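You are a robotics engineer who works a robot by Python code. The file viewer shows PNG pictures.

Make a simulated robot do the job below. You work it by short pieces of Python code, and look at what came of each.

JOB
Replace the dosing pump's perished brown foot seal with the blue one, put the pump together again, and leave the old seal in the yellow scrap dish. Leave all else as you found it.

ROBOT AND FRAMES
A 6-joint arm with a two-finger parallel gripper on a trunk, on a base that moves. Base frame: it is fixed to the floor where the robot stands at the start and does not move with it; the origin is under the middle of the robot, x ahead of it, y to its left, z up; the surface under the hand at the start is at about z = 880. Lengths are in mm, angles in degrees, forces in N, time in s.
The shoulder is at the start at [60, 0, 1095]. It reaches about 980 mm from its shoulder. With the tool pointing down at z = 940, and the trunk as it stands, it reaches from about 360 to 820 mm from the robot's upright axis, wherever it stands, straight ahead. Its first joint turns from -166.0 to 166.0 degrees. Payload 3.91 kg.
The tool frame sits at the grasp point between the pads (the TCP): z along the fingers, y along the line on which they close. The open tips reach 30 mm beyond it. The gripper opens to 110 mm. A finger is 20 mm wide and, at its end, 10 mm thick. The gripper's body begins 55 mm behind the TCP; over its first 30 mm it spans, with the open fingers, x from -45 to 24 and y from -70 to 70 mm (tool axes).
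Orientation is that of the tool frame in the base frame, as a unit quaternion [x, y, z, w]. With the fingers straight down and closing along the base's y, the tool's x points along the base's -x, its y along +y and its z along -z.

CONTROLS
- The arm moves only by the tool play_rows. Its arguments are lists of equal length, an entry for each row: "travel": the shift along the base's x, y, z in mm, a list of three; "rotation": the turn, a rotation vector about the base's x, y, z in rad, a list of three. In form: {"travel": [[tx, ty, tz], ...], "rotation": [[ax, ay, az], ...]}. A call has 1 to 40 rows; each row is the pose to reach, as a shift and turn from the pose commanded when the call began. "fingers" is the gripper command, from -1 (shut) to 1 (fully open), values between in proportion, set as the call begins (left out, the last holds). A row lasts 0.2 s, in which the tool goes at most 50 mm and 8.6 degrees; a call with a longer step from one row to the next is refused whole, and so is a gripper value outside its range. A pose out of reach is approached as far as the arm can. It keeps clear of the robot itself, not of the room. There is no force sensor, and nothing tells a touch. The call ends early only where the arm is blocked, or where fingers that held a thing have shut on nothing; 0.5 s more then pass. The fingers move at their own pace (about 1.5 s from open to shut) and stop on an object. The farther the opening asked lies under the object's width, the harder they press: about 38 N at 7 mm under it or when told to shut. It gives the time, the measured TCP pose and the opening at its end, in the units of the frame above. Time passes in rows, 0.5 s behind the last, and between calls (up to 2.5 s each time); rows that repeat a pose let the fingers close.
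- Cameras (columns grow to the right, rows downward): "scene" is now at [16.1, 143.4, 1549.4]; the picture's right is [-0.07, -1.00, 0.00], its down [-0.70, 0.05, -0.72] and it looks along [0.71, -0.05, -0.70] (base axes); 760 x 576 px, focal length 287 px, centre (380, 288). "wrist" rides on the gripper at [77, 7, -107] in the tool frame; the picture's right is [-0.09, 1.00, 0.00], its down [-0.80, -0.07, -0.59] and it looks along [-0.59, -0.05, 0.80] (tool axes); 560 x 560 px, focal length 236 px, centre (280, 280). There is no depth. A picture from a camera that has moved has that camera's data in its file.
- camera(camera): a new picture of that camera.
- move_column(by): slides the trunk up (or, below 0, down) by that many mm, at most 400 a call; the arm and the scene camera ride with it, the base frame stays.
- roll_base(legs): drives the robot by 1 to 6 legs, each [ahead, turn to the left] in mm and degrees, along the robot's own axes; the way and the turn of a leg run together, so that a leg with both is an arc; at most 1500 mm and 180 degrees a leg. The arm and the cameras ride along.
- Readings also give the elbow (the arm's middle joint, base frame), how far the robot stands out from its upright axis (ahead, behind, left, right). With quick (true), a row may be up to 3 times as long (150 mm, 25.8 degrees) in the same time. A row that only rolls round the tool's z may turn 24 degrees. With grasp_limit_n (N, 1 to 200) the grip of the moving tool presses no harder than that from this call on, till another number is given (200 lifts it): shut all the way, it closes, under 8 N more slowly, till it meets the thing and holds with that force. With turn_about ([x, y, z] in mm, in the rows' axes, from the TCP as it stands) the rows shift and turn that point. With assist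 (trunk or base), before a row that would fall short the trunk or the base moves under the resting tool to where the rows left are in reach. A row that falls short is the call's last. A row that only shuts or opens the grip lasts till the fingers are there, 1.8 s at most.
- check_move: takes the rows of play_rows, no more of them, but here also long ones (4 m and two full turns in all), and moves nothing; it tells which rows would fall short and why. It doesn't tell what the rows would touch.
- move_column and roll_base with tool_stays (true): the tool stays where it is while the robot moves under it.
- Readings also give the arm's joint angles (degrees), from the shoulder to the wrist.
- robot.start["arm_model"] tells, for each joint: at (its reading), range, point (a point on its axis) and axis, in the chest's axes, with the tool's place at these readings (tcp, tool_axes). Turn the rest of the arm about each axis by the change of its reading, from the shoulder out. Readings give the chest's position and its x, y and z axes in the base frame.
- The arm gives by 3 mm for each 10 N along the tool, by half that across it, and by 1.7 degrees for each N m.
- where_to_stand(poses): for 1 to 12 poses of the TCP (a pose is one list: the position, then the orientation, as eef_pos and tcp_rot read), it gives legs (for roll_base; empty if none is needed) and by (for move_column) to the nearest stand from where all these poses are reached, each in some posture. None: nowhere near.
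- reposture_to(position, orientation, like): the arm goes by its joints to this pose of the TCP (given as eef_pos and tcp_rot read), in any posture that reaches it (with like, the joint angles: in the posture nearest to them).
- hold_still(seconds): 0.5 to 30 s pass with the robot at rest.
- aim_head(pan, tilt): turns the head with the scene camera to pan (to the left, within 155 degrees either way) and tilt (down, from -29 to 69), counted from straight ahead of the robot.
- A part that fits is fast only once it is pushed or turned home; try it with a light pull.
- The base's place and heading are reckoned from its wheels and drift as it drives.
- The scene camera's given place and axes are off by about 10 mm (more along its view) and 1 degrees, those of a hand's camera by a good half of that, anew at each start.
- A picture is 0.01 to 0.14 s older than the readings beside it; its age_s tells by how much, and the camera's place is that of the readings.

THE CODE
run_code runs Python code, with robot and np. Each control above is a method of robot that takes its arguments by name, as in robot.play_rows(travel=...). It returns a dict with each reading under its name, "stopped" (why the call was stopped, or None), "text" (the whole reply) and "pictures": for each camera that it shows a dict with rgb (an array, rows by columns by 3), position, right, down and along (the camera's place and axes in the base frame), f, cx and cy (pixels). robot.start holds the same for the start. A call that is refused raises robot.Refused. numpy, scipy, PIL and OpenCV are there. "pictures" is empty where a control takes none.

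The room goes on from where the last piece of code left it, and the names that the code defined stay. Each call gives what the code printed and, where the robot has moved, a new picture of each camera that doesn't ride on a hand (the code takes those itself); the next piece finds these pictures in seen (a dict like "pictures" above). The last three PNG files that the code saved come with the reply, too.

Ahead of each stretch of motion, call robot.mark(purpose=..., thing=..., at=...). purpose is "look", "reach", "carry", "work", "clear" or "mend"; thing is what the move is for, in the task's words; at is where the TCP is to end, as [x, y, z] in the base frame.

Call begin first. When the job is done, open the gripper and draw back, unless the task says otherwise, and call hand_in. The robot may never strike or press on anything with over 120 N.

Request:
begin()

```text
The code runs in /workdir/runs/start0.
t: 0.0
eef_pos: [497.3, 80.9, 1151.8]
tcp_rot: [0.0, 1.0, 0.0, 0.0]
width: 110.2
joint angles: [-10.5, 8.4, 0.0, 107.6, 0.0, 64.0, 10.5]
elbow: [154.9, 17.7, 1486.4]
trunk travel left (down, up): [-520.0, 90.0]
robot x, y, heading: [0.9, 0.3, 0.0]
stands out: [545.0, 260.0, 263.0, 263.0]
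chest position: [-0.8, -0.1, 1094.3]
chest axes: [[1.0, 0.0, -0.0001], [0.0, 1.0, 0.0], [0.0001, 0.0, 1.0]]
head pan, tilt: [-4.1, 44.2]
at 0 s; pictures: scene
```

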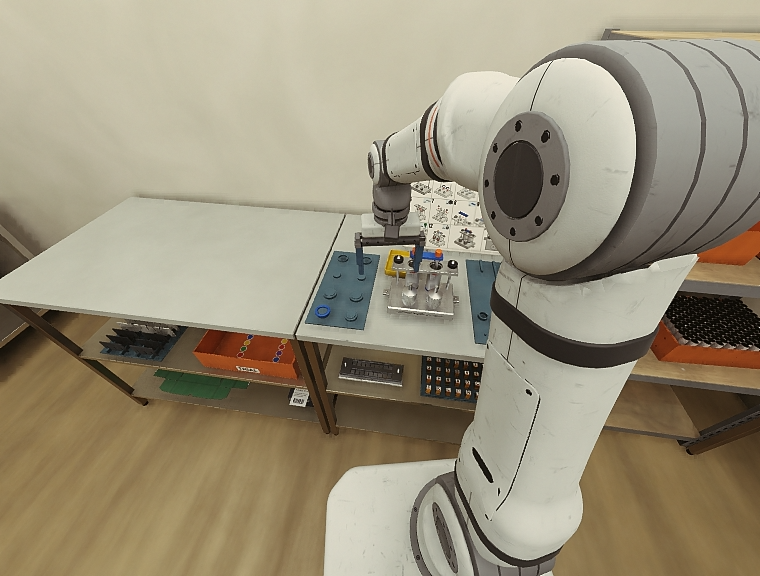

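```python
from PIL import Image
import cv2
print(robot.start.keys())
print(robot.start['arm_model'])
def save(pic,name,crop=None,s=1):
    im=Image.fromarray(pic['rgb'])
    if crop: im=im.crop(crop)
    im=im.resize((int(im.width*s),int(im.height*s)),Image.LANCZOS)
    im.save(name)
r=robot.camera(camera='wrist'); w0=r['pictures']['wrist']
print(r['text'])
r=robot.camera(camera='scene'); s0=r['pictures']['scene']
print({k:v for k,v in w0.items() if k!='rgb'})
print({k:v for k,v in s0.items() if k!='rgb'})
save(w0,'w.png',s=2); save(s0,'s.png',(290,160,520,350),5)
```

```text
dict_keys(['stopped', 'text', 't', 'eef_pos', 'tcp_rot', 'width', 'joint angles', 'elbow', 'trunk travel left (down, up)', 'robot x, y, heading', 'stands out', 'chest position', 'chest axes', 'head pan, tilt', 'pictures', 'arm_model'])
{'at': [-10.47, 8.41, 0.0, 107.6, 0.0, 63.99, 10.47], 'range': [[-164.0, 164.0], [-84.0, 118.0], [0.0, 0.0], [2.0, 147.0], [-164.0, 164.0], [-115.0, 115.0], [-172.0, 172.0]], 'point': [[59.9, 0.0, -159.8], [59.9, 0.0, 0.2], [77.1, 3.2, 118.9], [154.2, 17.4, 390.3], [275.1, 39.7, 372.4], [497.5, 80.8, 262.1], [497.5, 80.8, 192.1]], 'axis': [[0.0001, 0.0, -1.0], [-0.1817, 0.9834, 0.0], [0.0, 0.0, 0.0], [-0.1817, 0.9834, 0.0], [0.8838, 0.1633, -0.4385], [-0.1817, 0.9834, -0.0001], [0.0001, 0.0, -1.0]], 'slides': [False, False, False, False, False, False, False], 'tcp': [497.5, 80.8, 57.1], 'tool_axes': [[-1.0, 0.0, -0.0001], [0.0, 1.0, 0.0], [0.0001, 0.0, -1.0]]}
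taken
{'position': array([ 419.7,   88.2, 1258.2]), 'right': array([ 8.800e-02,  9.961e-01, -4.000e-04]), 'down': array([ 0.8016, -0.0706,  0.5938]), 'along': array([ 0.5914, -0.0526, -0.8047]), 'f': 235.7, 'cx': 280.0, 'cy': 280.0, 'age_s': 0.044}
{'position': array([  16.1,  143.4, 1549.4]), 'right': array([-0.0722, -0.9974,  0.    ]), 'down': array([-0.6957,  0.0503, -0.7166]), 'along': array([ 0.7147, -0.0517, -0.6975]), 'f': 286.7, 'cx': 380.0, 'cy': 288.0, 'age_s': 0.024}
at 0 s; pictures: w.png, s.png
```

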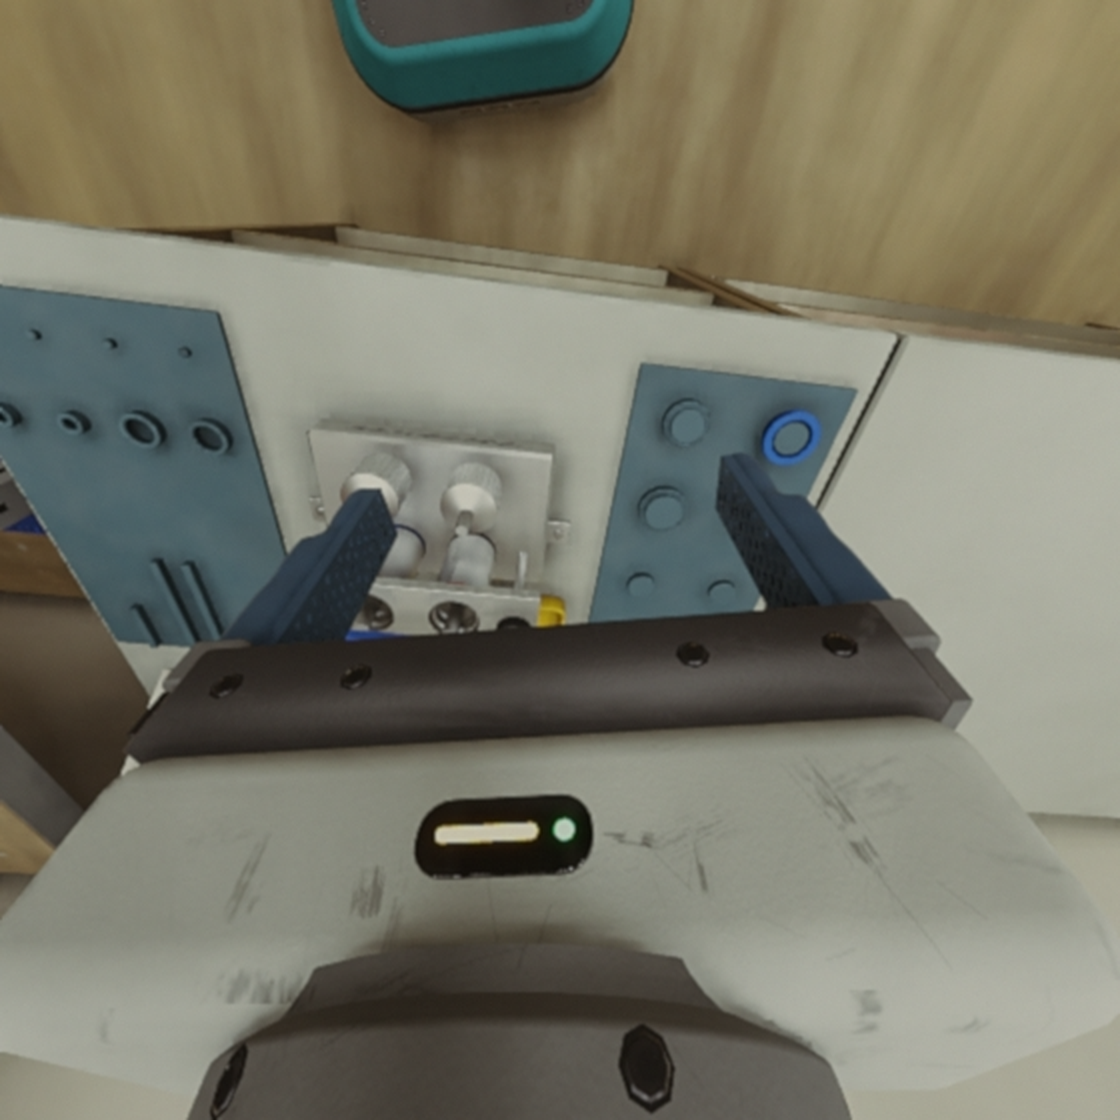

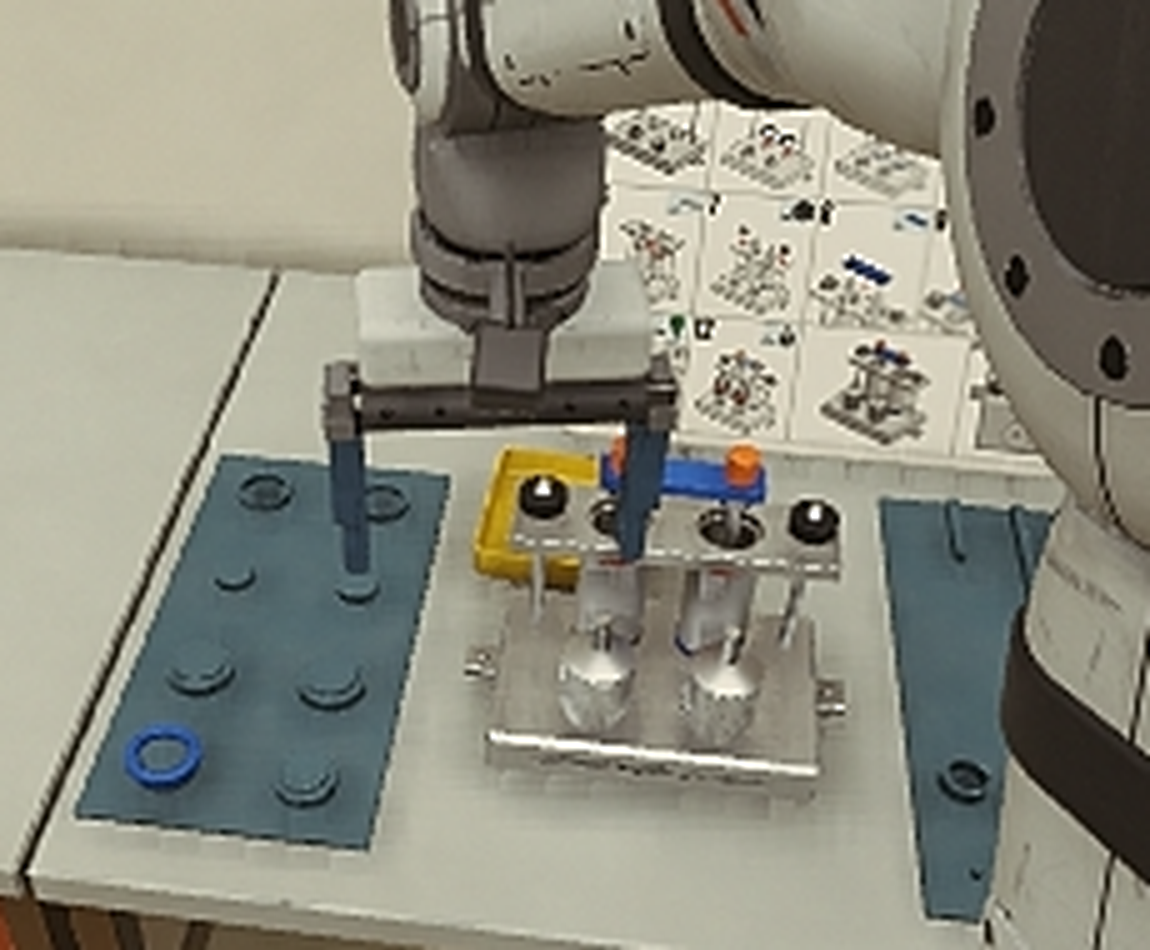

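```python
from scipy.spatial.transform import Rotation as Rot, Slerp
np.set_printoptions(precision=1,suppress=True)
def ray(p,u,v):
    d=p['along']+p['right']*(u-p['cx'])/p['f']+p['down']*(v-p['cy'])/p['f']
    return np.array(p['position']),d/np.linalg.norm(d)
def atz(p,u,v,z):
    o,d=ray(p,u,v); return o+d*(z-o[2])/d[2]
def proj(p,X):
    d=np.array(X,float)-p['position']; z=d@p['along']
    return np.stack([p['cx']+p['f']*(d@p['right'])/z,p['cy']+p['f']*(d@p['down'])/z],-1)
def tri(*obs):
    A=np.zeros((3,3));b=np.zeros(3);rs=[]
    for p,u,v in obs:
        o,d=ray(p,u,v);M=np.eye(3)-np.outer(d,d);A+=M;b+=M@o;rs.append((o,M))
    X=np.linalg.solve(A,b);return X,[round(float(np.linalg.norm(M@(X-o))),1) for o,M in rs]
def avg(cam,n=6):
    ps=[robot.camera(camera=cam)['pictures'][cam] for i in range(n)]
    p=dict(ps[-1]); p['rgb']=np.clip(np.mean([q['rgb'].astype(float) for q in ps],0)+.5,0,255).astype(np.uint8); return p
S=lambda u,v:(s0,290+u/5,160+v/5)
W=lambda u,v:(w0,u/2,v/2)
print('blue',tri(S(163,756),W(792,437)))
print('mat corner',tri(S(368,848),W(641,364)),tri(S(77,815),W(857,389)))
print('rmat',tri(S(927,916),W(218,311)))
print('base',tri(S(487,735),W(552,454)),tri(S(817,772),W(309,430)))
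print('hole',tri(S(730,527),W(368,611)))
print('sheet bottom',atz(*S(790,445),880),atz(*S(1000,465),880))
print('dish',atz(*S(478,555),900),atz(*S(505,450),900))
w0=avg('wrist');s0=avg('scene')
Image.fromarray(w0['rgb']).crop((130,190,310,330)).rotate(180).resize((1260,980),Image.LANCZOS).save('w.png')
save(s0,'s.png',(370,170,500,330),7)
print(robot.camera(camera='scene').keys())
```

```text
blue (array([583.4, 265.9, 902.9]), [9.2, 9.2])
mat corner (array([515.5, 146.4, 897.8]), [7.6, 7.6]) (array([555.4, 316.4, 886.4]), [9.2, 9.2])
rmat (array([ 453.2, -150.8,  894.4]), [1.0, 1.0])
base (array([557.5,  76.7, 943.9]), [6.5, 6.5]) (array([ 529.1, -102.3,  930.2]), [0.4, 0.4])
hole (array([ 613.7,  -53.3, 1038.7]), [3.4, 3.4])
sheet bottom [ 899.9 -185.8  880. ] [ 863.2 -340.   880. ]
dish [764.2  69.9 900. ] [882.8  39.2 900. ]
dict_keys(['stopped', 'text', 'taken', 'pictures'])
at 0 s; pictures: w.png, s.png
```

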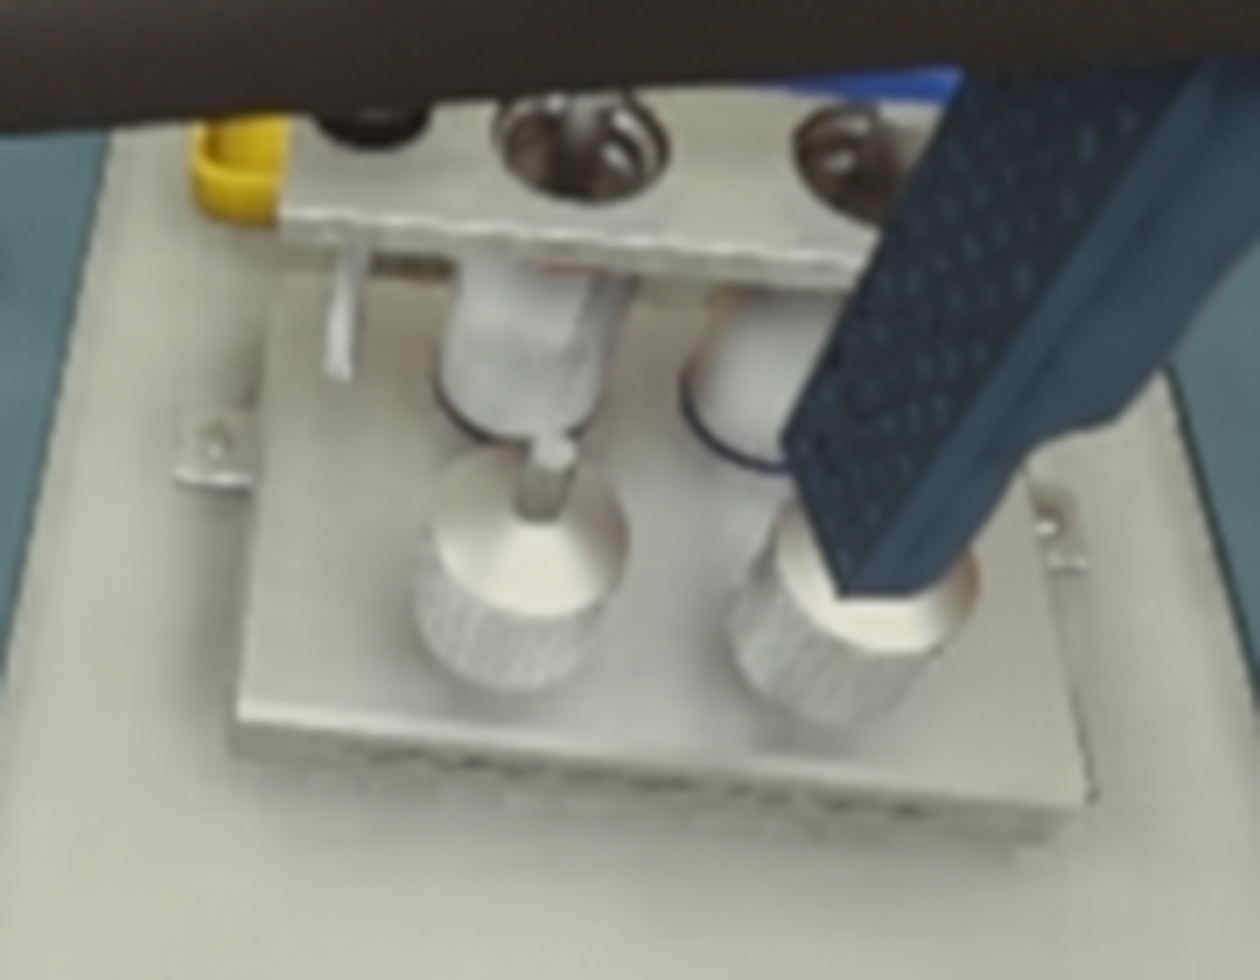

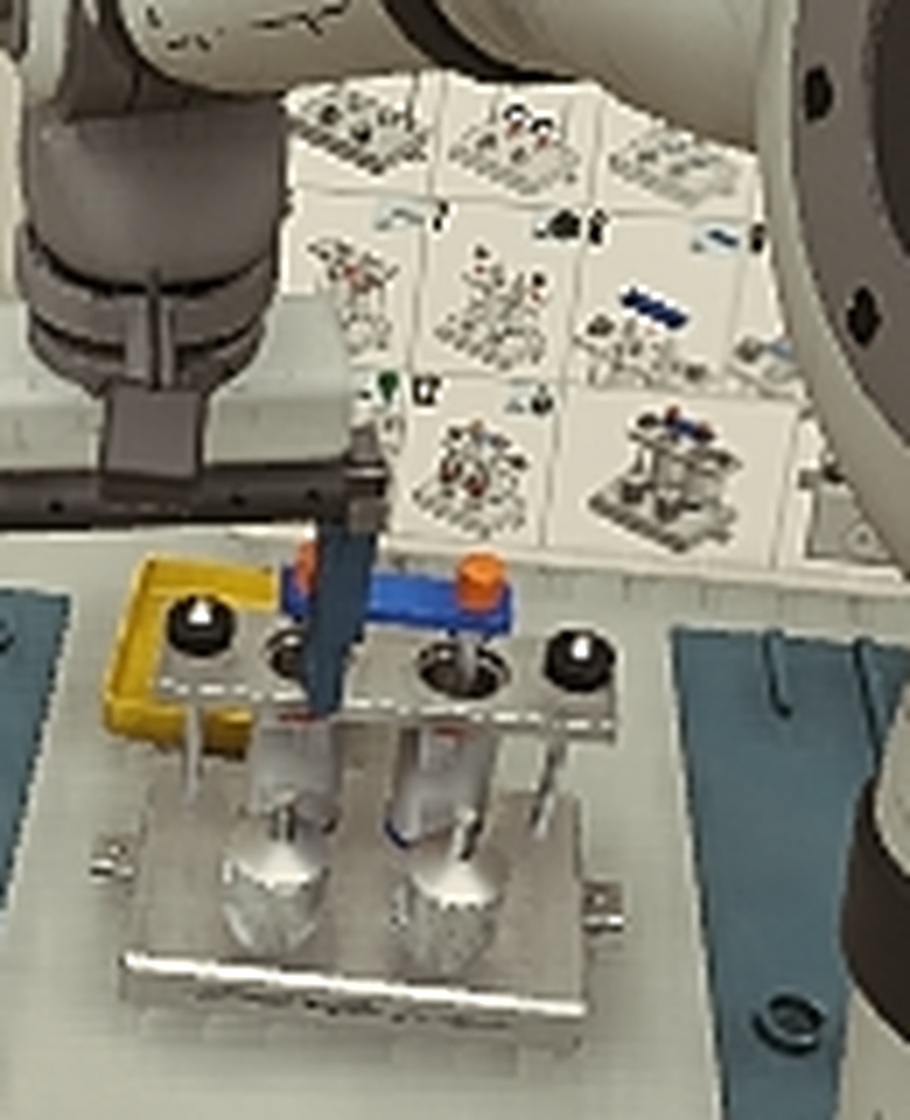

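```python
cmdP=np.array(robot.start['eef_pos'],float); cmdR=Rot.from_quat([0,1,0,0]); last=robot.start
R0=Rot.from_quat([0,1,0,0])
def ori(yaw=0,pitch=0,roll=0):
    # pitch>0: fingers lean to point forward (+x at yaw 0)
    return Rot.from_euler('z',yaw,degrees=True)*Rot.from_euler('y',-pitch,degrees=True)*Rot.from_euler('x',roll,degrees=True)*R0
def mkrows(wps,step=40,astep=8):
    P,R=cmdP.copy(),cmdR; T=[];A=[]
    for w in wps:
        p=np.array(w[0],float); r=w[1] if len(w)>1 and w[1] is not None else R
        st=w[2] if len(w)>2 else step
        rv=(r*R.inv()).as_rotvec()
        n=max(1,int(np.ceil(max(np.linalg.norm(p-P)/st,np.degrees(np.linalg.norm(rv))/astep)-1e-6)))
        for i in range(1,n+1):
            T.append((P+(p-P)*i/n-cmdP).tolist()); A.append((Rot.from_rotvec(rv*i/n)*R*cmdR.inv()).as_rotvec().tolist())
        P,R=p,r
    return T,A,P,R
def fw(w): return float(np.clip(w/55-1,-1,1))
def rep(r):
    e=np.array(r['eef_pos']);dr=np.degrees((Rot.from_quat(r['tcp_rot'])*cmdR.inv()).as_rotvec())
    print('t',r['t'],'pos',e,'err',e-cmdP,'rerr',dr,'w',r['width'],'stop',r['stopped'],'J',r['joint angles'],'chest',r['chest position'])
def go(wps,width=None,step=40,astep=8,**kw):
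    global cmdP,cmdR,last
    T,A,P,R=mkrows(wps,step,astep)
    if width is not None: kw['fingers']=fw(width)
    r=robot.play_rows(travel=T,rotation=A,**kw); last=r
    cmdP,cmdR=P,R
    rep(r)
    if r['stopped']: print(r['text'])
    return r
def chk(wps,**k):
    T,A,P,R=mkrows(wps,**k); print(len(T),robot.check_move(travel=T,rotation=A)['text'])
pics={}
def shot(name,n=4):
    p=avg('wrist',n); p['eef']=np.array(last['eef_pos']);p['rot']=Rot.from_quat(last['tcp_rot']);p['w']=last['width'];p['cmd']=cmdP.copy();p['cmdR']=cmdR
    # store turned upright (180 deg)
    p['rgb']=p['rgb'][::-1,::-1].copy(); p['right']=-p['right'];p['down']=-p['down']
    pics[name]=p; return p
from PIL import ImageDraw
def view(p,name,crop=None,s=2,pts=None,grid=True,gamma=1):
    if isinstance(p,str):p=pics[p]
    a=p['rgb']
    if gamma!=1:a=(255*(a/255.)**gamma).astype(np.uint8)
    im=Image.fromarray(a)
    if crop is None: crop=(0,0,im.width,im.height)
    im=im.crop(crop); im=im.resize((int(im.width*s),int(im.height*s)),Image.BICUBIC)
    d=ImageDraw.Draw(im)
    if grid:
        g=10 if s>=5 else 20 if s>=3 else 50
        for u in range(-(-crop[0]//g)*g,crop[2],g):
            x=(u-crop[0])*s; d.line([x,0,x,8],fill='red'); d.text((x+2,8),str(u),fill='red')
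        for v in range(-(-crop[1]//g)*g,crop[3],g):
            y=(v-crop[1])*s; d.line([0,y,8,y],fill='red'); d.text((10,y-5),str(v),fill='red')
    if pts is not None:
        for u,v in proj(p,np.array(pts)):
            x,y=(u-crop[0])*s,(v-crop[1])*s; d.ellipse([x-1,y-1,x+1,y+1],fill='lime')
    im.save(name)
tgt=[745,-125,1190]
chk([(tgt,ori(-10,50))])
robot.mark(purpose='look',thing='assembly sheet of the dosing pump',at=tgt)
go([(tgt,ori(-10,50))])
shot('sheet1');view('sheet1','w.png',(60,220,500,560),3)
```

```text
9 every row is in reach
t 2.3 pos [ 744.8 -125.2 1192. ] err [-0.2 -0.2  2. ] rerr [-0.1 -0.1  0.1] w 110.2 stop None J [10.5, 22.8, 0.0, 93.0, 1.6, 14.2, -1.9] chest [-0.9, 0.1, 1094.3]
at 2 s; pictures: scene, w.png
```

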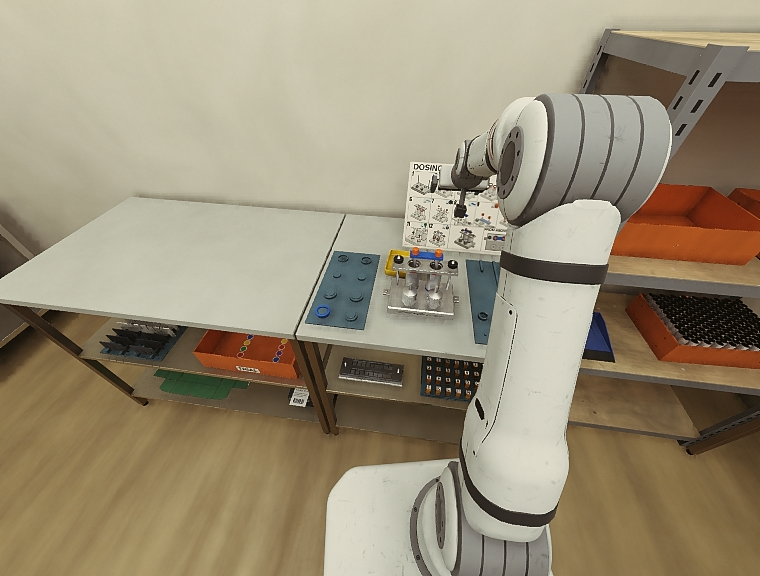

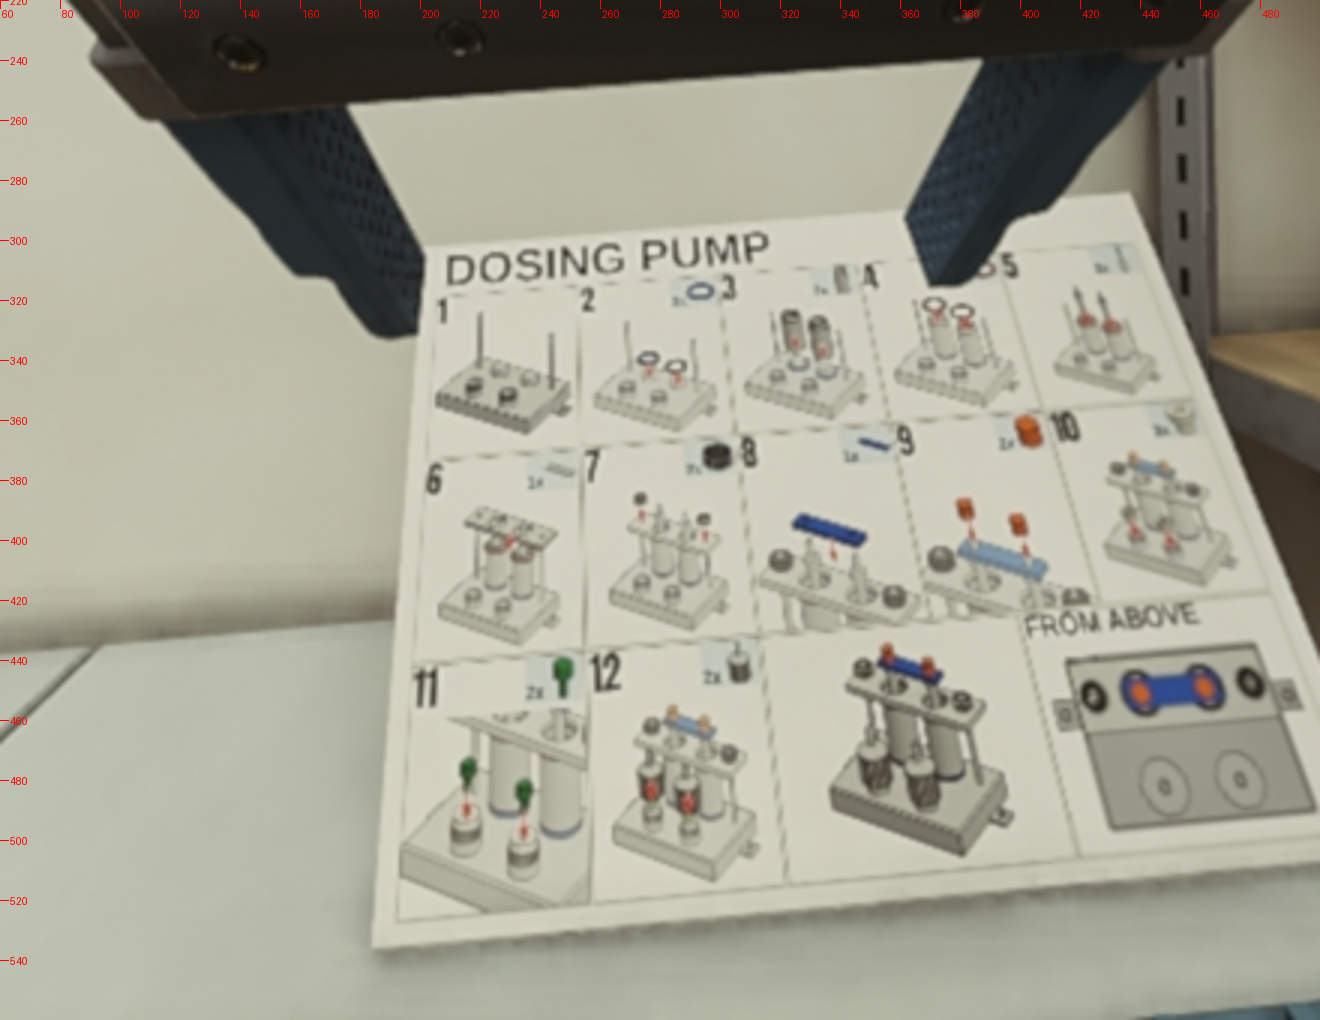

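```python
shot('sheet1',16)
def sharp(p,a=1.2,sg=1.2):
    q=dict(p);x=p['rgb'].astype(float);q['rgb']=np.clip(x+a*(x-cv2.GaussianBlur(x,(0,0),sg)),0,255).astype(np.uint8);return q
view(sharp(pics['sheet1']),'w.png',(190,295,360,445),8)
view(sharp(pics['sheet1']),'w2.png',(330,290,500,440),8)
s1=avg('scene',10);pics['s1']=s1
view(s1,'s.png',(300,235,500,350),7)
```

```text
at 2 s; pictures: w.png, w2.png, s.png
```

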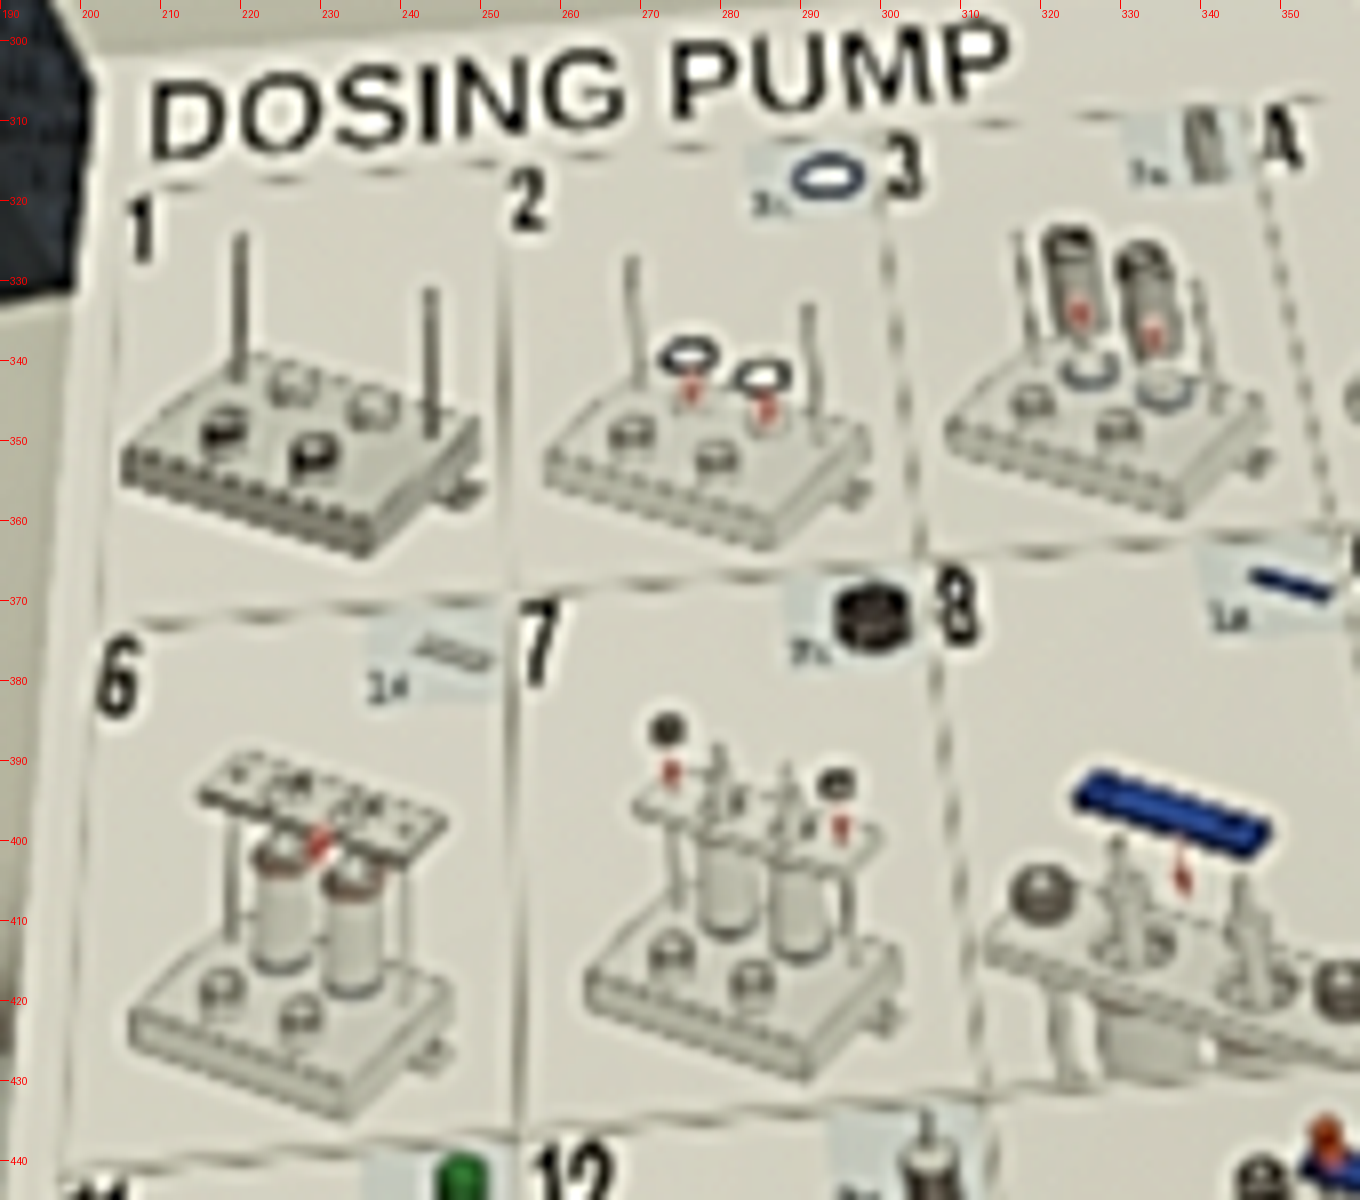

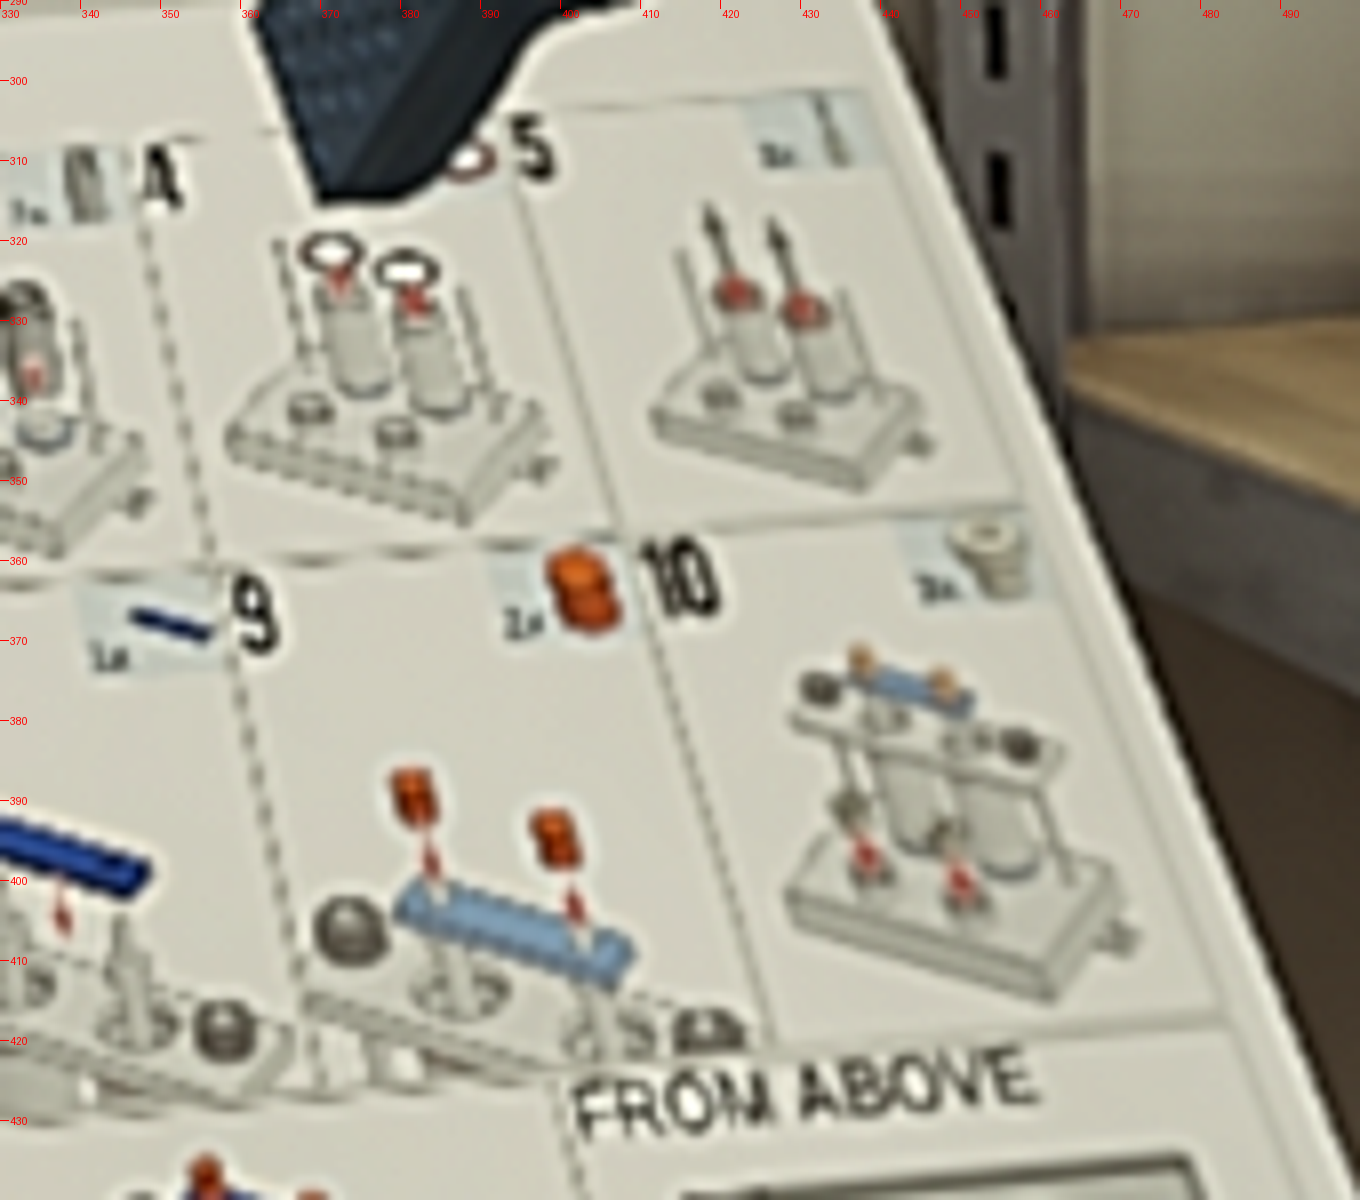

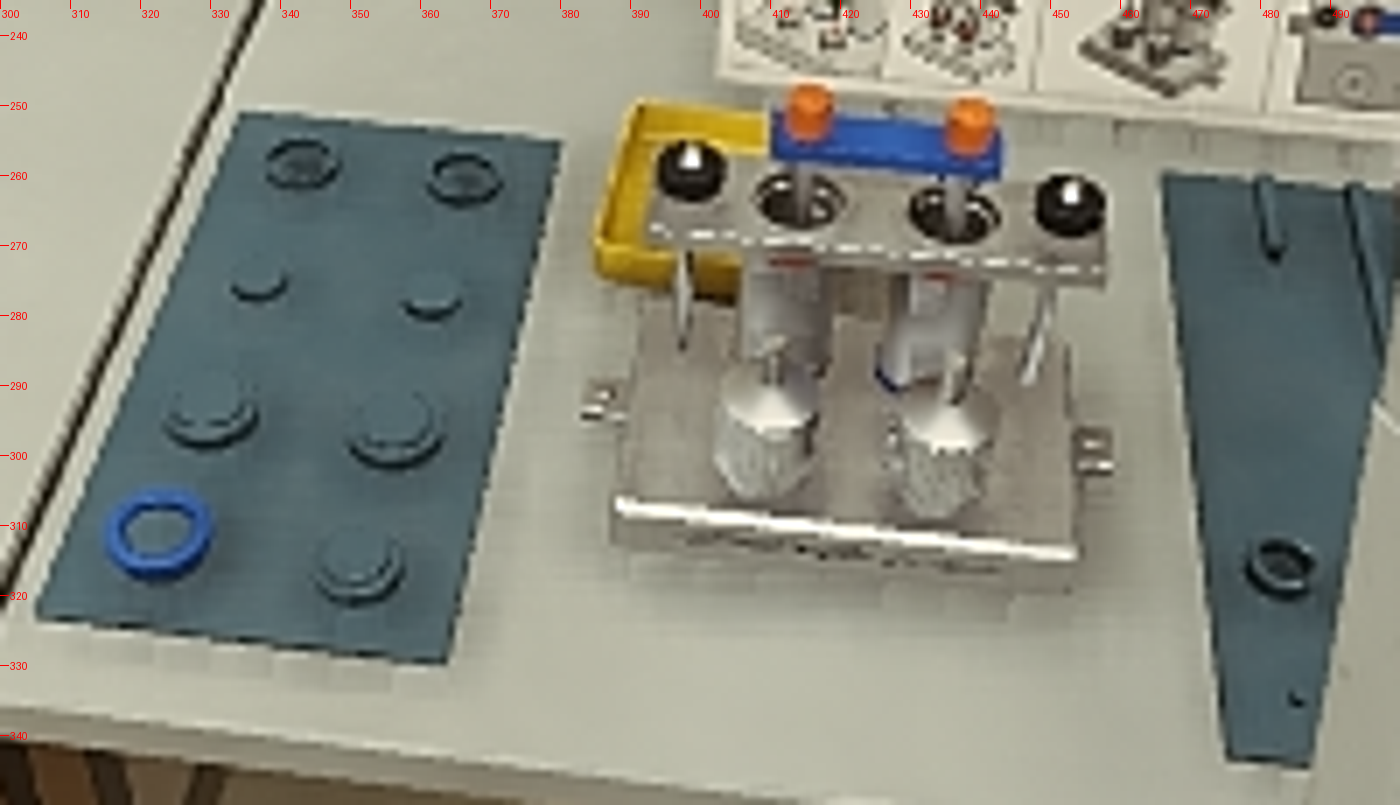

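```python
for z in (1060,1080,1100): print(atz(s1,438.5,251,z))
tgt=[625,-80,1175]
robot.mark(purpose='reach',thing='right orange cap of the dosing pump',at=tgt)
go([(tgt,ori(-10,0))])
shot('a1',8);view('a1','w.png',(0,220,560,560),2.5)
view(sharp(pics['a1']),'w2.png',(120,260,360,460),6)
```

```text
[ 655.   -68.2 1060. ]
[ 628.9  -59.6 1080. ]
[ 602.7  -50.9 1100. ]
t 4.1 pos [ 625.7  -80.9 1174.9] err [ 0.7 -0.9 -0.1] rerr [-0.1  0.   0. ] w 110.2 stop None J [8.0, 25.1, 0.0, 80.1, -0.1, 74.7, 2.1] chest [-0.4, 0.0, 1094.3]
at 4 s; pictures: scene, w.png, w2.png
```

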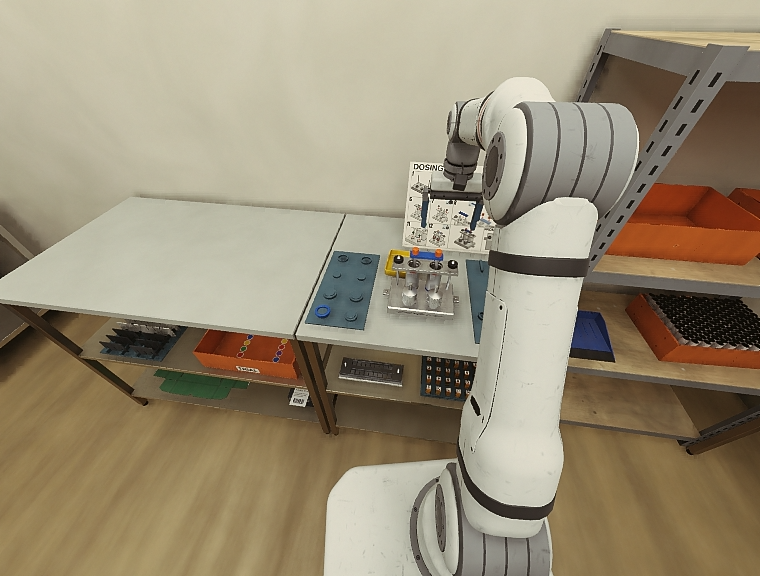

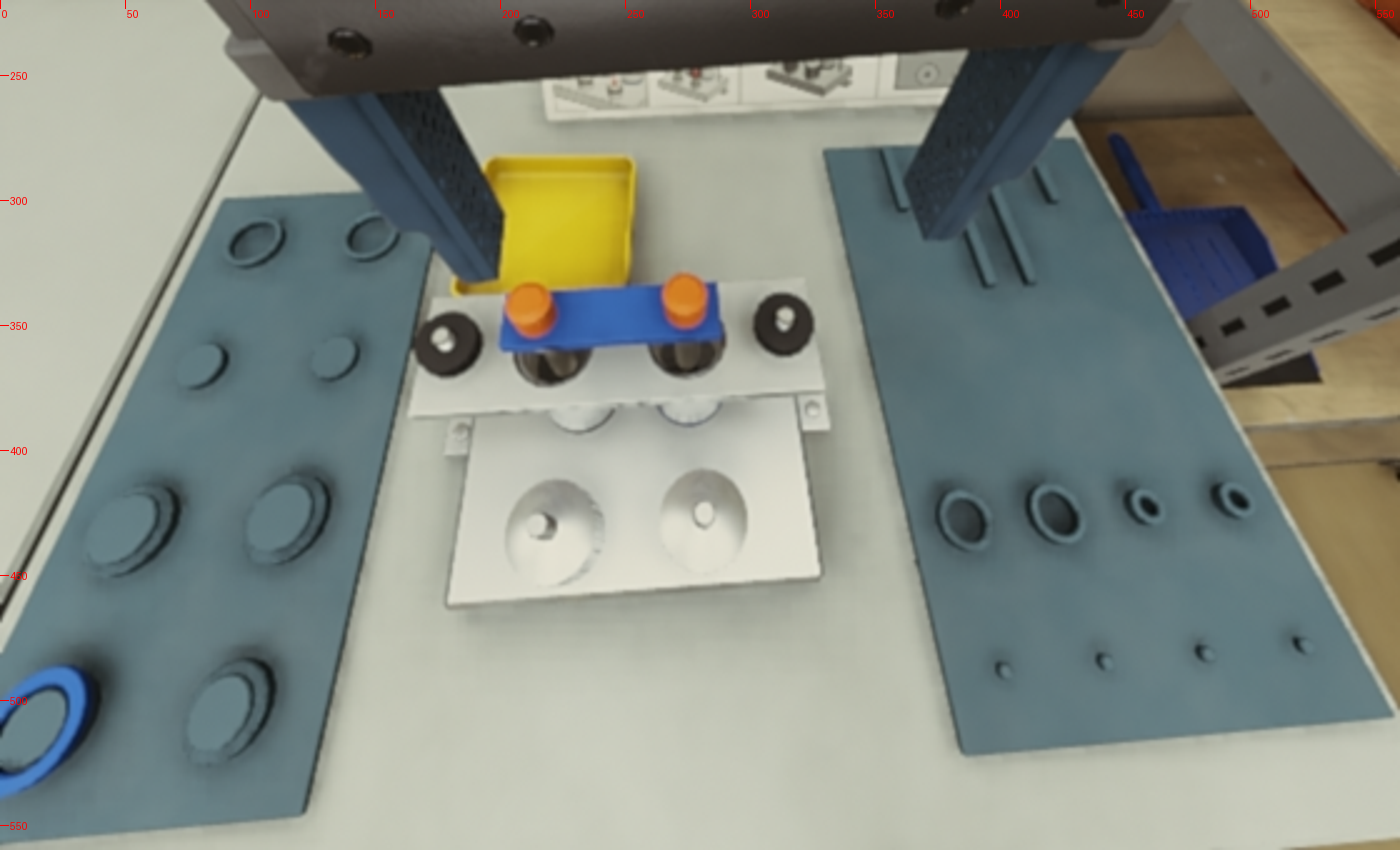

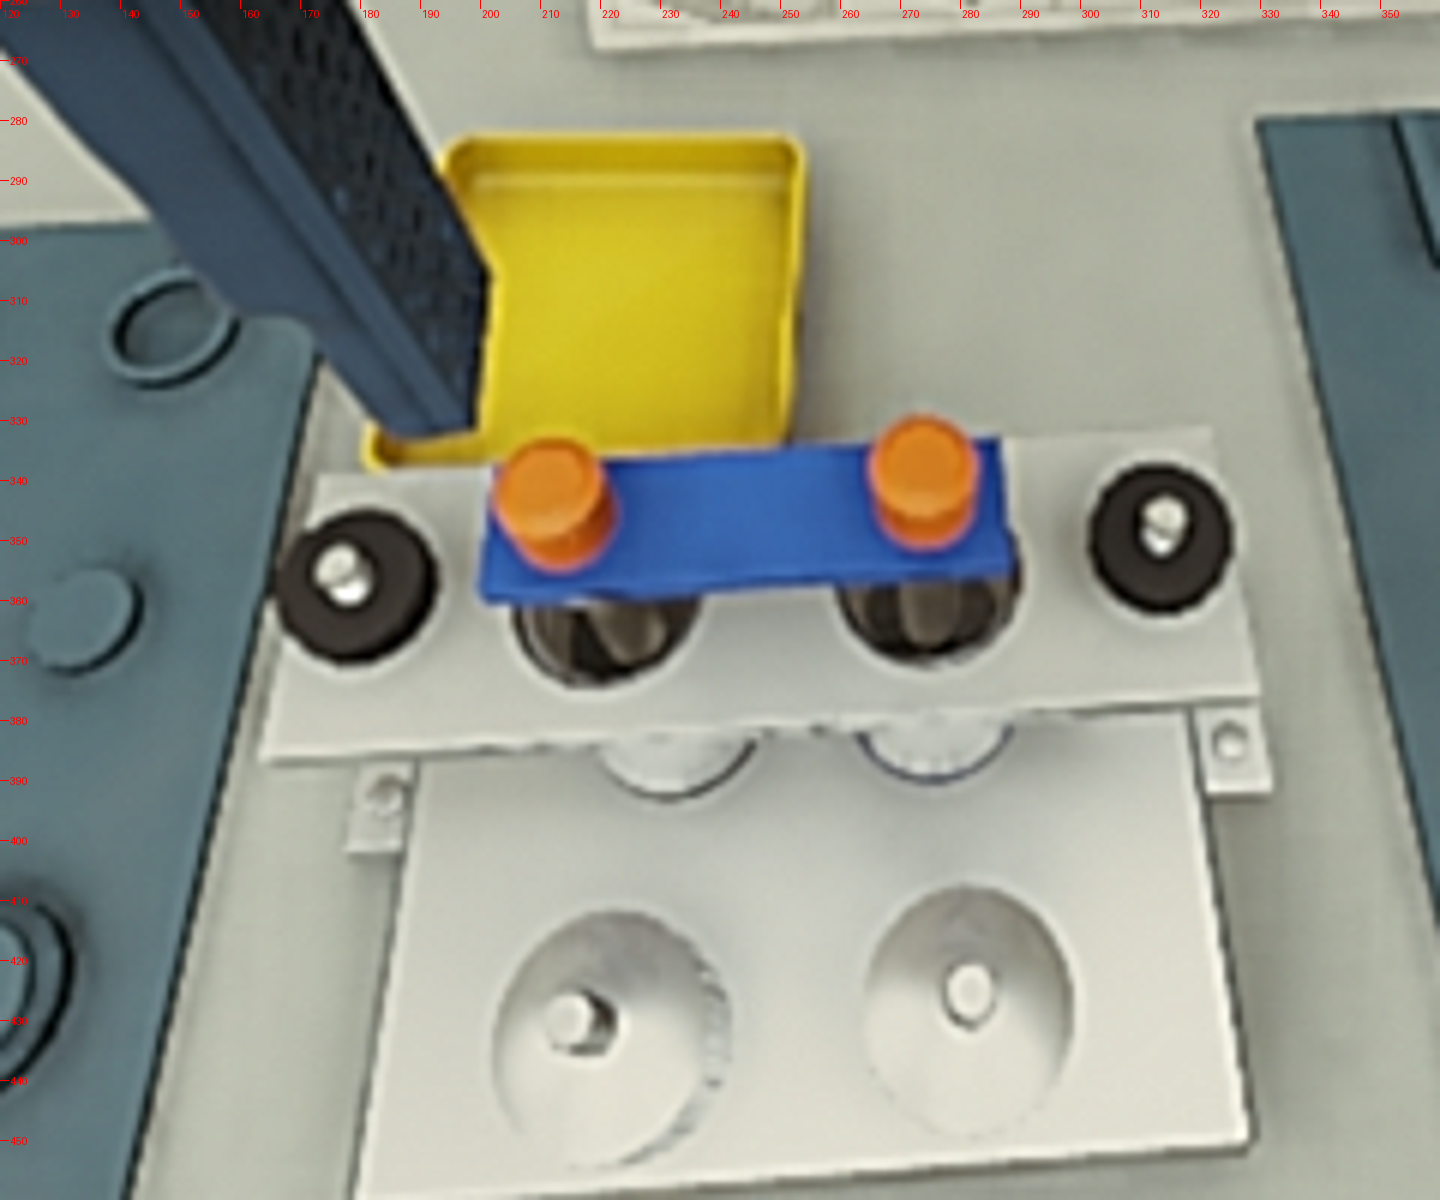

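```python
p=dict(w0);p['rgb']=p['rgb'][::-1,::-1].copy(); p['right']=-p['right'];p['down']=-p['down'];p['eef']=np.array(robot.start['eef_pos']);p['rot']=R0;p['cmd']=p['eef'];p['cmdR']=R0;p['w']=110.2;pics['w0']=p
for k in ('w0','sheet1','a1'):
    p=pics[k];print(k,np.round(p['rot'].inv().apply(p['position']-p['eef']),2).tolist(),np.round(p['rot'].inv().apply([p['right'],p['down'],p['along']]),4).tolist())
A=lambda u,v:(pics['a1'],u/2.5,220+v/2.5)
A2=lambda u,v:(pics['a1'],120+u/6,260+v/6)
S1=lambda u,v:(s1,300+u/7,235+v/7)
print('lmat FR',tri(A(304,812),W(641,364)))
print('rmat FL',tri(A(963,754),W(218,311)))
print('base FL',tri(A(447,604),W(552,454)),'FR',tri(A(820,575),W(309,430)))
print('peg',tri(A(1003,670),W(185,353)),tri(A(1104,661),W(110,344)),tri(A(1205,653),W(35,335)))
print('nozzle',tri(A2(568,1020),(pics['w0'],250+553/7,230+447/7)))
print('capR',tri(A2(923,460),S1(970,112)),'capL',tri(A2(550,483),S1(810,98)))
def top(p,name,c,yaw,z,half=(150,250),s=3):
    if isinstance(p,str):p=pics[p]
    a=np.arange(half[0],-half[0],-1/s)-.5/s;b=np.arange(half[1],-half[1],-1/s)-.5/s
    B,Aa=np.meshgrid(b,a);cy,sy=np.cos(np.radians(yaw)),np.sin(np.radians(yaw))
    X=np.stack([c[0]+cy*Aa-sy*B,c[1]+sy*Aa+cy*B,np.full_like(Aa,z)],-1)
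    uv=(proj(p,X)-.5).astype(np.float32)
    im=Image.fromarray(cv2.remap(p['rgb'],uv[...,0],uv[...,1],cv2.INTER_CUBIC));d=ImageDraw.Draw(im)
    g=50 if s<5 else 10
    for t in range(-500,500,g):
        x=(half[1]-t)*s;d.line([x,0,x,8],fill='red');d.text((x+2,8),str(t),fill='red')
        y=(half[0]-t)*s;d.line([0,y,8,y],fill='red');d.text((10,y-5),str(t),fill='red')
    if name: im.save(name)
    return im
top('a1','t.png',(620,-25),-10,882,(250,400),1.8)
```

```text
w0 [77.6, 7.3, -106.4] [[0.088, -0.9961, -0.0004], [0.8016, 0.0706, 0.5938], [-0.5914, -0.0526, 0.8047]]
sheet1 [79.7, 7.3, -106.25] [[0.0871, -0.9962, 0.0003], [0.801, 0.0702, 0.5947], [-0.5924, -0.0515, 0.804]]
a1 [77.6, 8.67, -105.33] [[0.0907, -0.9959, 0.0018], [0.8008, 0.0741, 0.5943], [-0.592, -0.0525, 0.8042]]
lmat FR (array([518. , 141.2, 877.8]), [0.7, 0.7])
rmat FL (array([ 454.8, -164. ,  876.9]), [0.7, 0.7])
base FL (array([577.1,  68. , 898.7]), [0.6, 0.6]) FR (array([ 539. , -120.2,  900.5]), [0.3, 0.3])
peg (array([ 478.4, -196.5,  886.3]), [0.6, 0.6]) (array([ 467.9, -248.1,  885.9]), [0.4, 0.4]) (array([ 457.1, -300.1,  884.8]), [0.9, 0.9])
nozzle (array([590.1,   3.9, 984.2]), [1.5, 1.5])
capR (array([ 641.7,  -70.7, 1067.9]), [6.4, 6.4]) capL (array([ 659. ,  -10.8, 1061.6]), [8.2, 8.2])
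at 4 s; pictures: t.png
```

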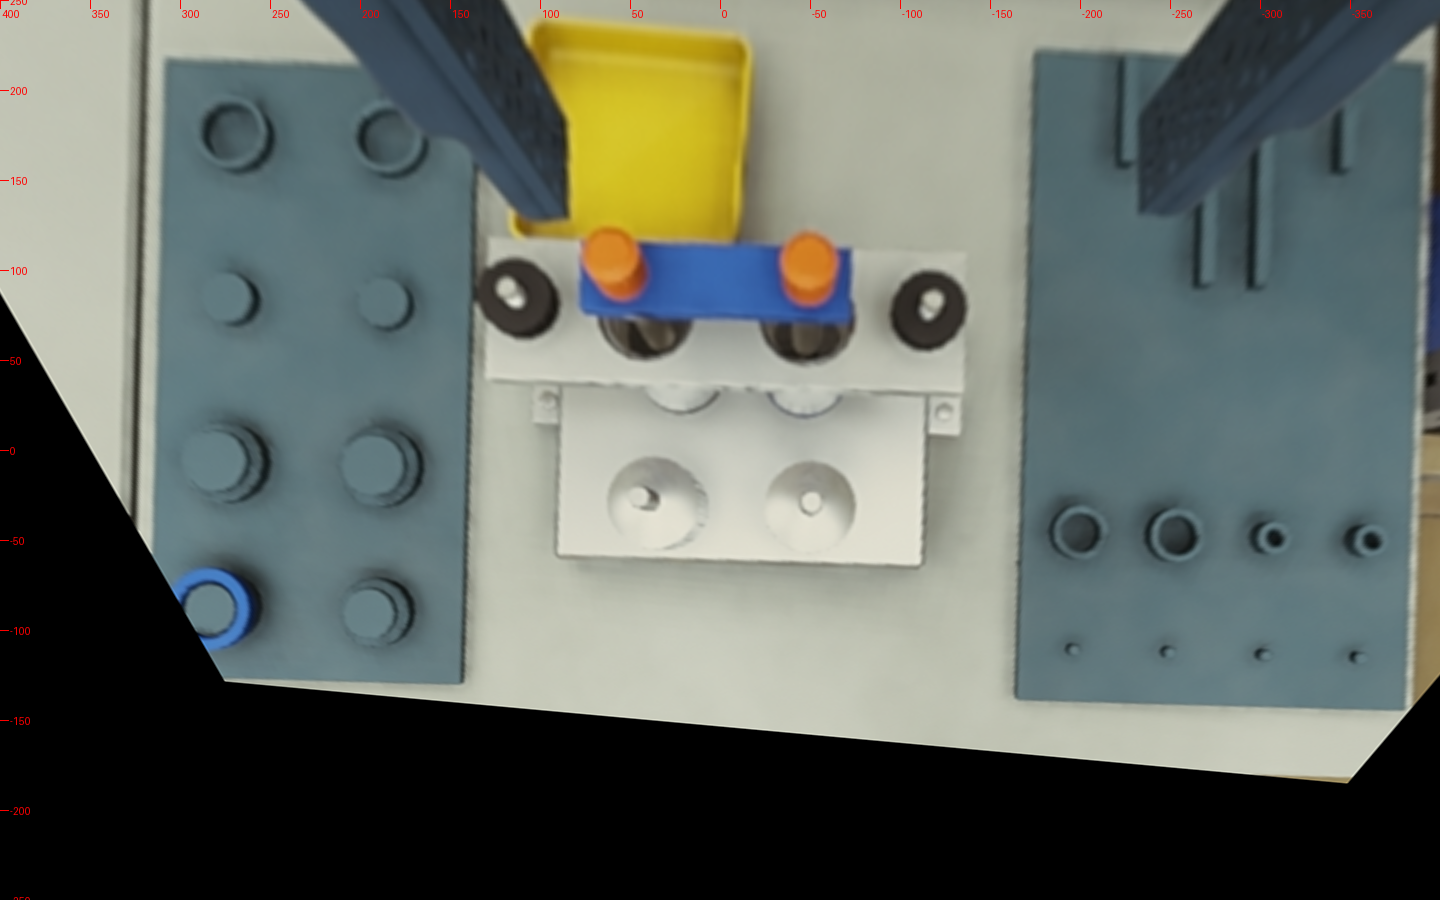

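```python
for k in ('w0','sheet1','a1'):
    p=pics[k];print(k,np.round(p['cmdR'].inv().apply(p['position']-p['cmd']),2).tolist(),np.round(p['cmdR'].inv().apply([p['right'],p['down'],p['along']]),4).tolist())
tgt=[642,-68,1125]
robot.mark(purpose='reach',thing='right orange cap of the dosing pump',at=tgt)
go([(tgt,ori(-101.4,0))],astep=8.4)
p=shot('a2',8);view('a2','w.png',(0,220,560,560),2.5)
print(np.round(p['cmdR'].inv().apply(p['position']-p['cmd']),2).tolist(),np.round(p['cmdR'].inv().apply([p['right'],p['down'],p['along']]),4).tolist())
s2=avg('scene',6);pics['s2']=s2
view(s2,'s.png',(370,140,500,330),6)
```

```text
w0 [77.6, 7.3, -106.4] [[0.088, -0.9961, -0.0004], [0.8016, 0.0706, 0.5938], [-0.5914, -0.0526, 0.8047]]
sheet1 [78.47, 6.84, -107.52] [[0.0852, -0.9964, 0.0011], [0.8001, 0.0691, 0.596], [-0.5939, -0.0498, 0.803]]
a1 [76.77, 8.09, -105.2] [[0.0904, -0.9959, -0.0002], [0.8007, 0.0727, 0.5946], [-0.5922, -0.0539, 0.804]]
t 6.7 pos [ 642.4  -68.1 1125.5] err [ 0.4 -0.1  0.5] rerr [-0.2  0.3  0.1] w 110.2 stop None J [6.6, 29.2, 0.0, 81.6, -0.2, 69.4, 94.8] chest [-0.6, -0.1, 1094.3]
[79.05, 6.5, -105.2] [[0.0882, -0.9961, -0.0032], [0.799, 0.0688, 0.5974], [-0.5948, -0.0552, 0.8019]]
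at 7 s; pictures: scene, w.png, s.png
```

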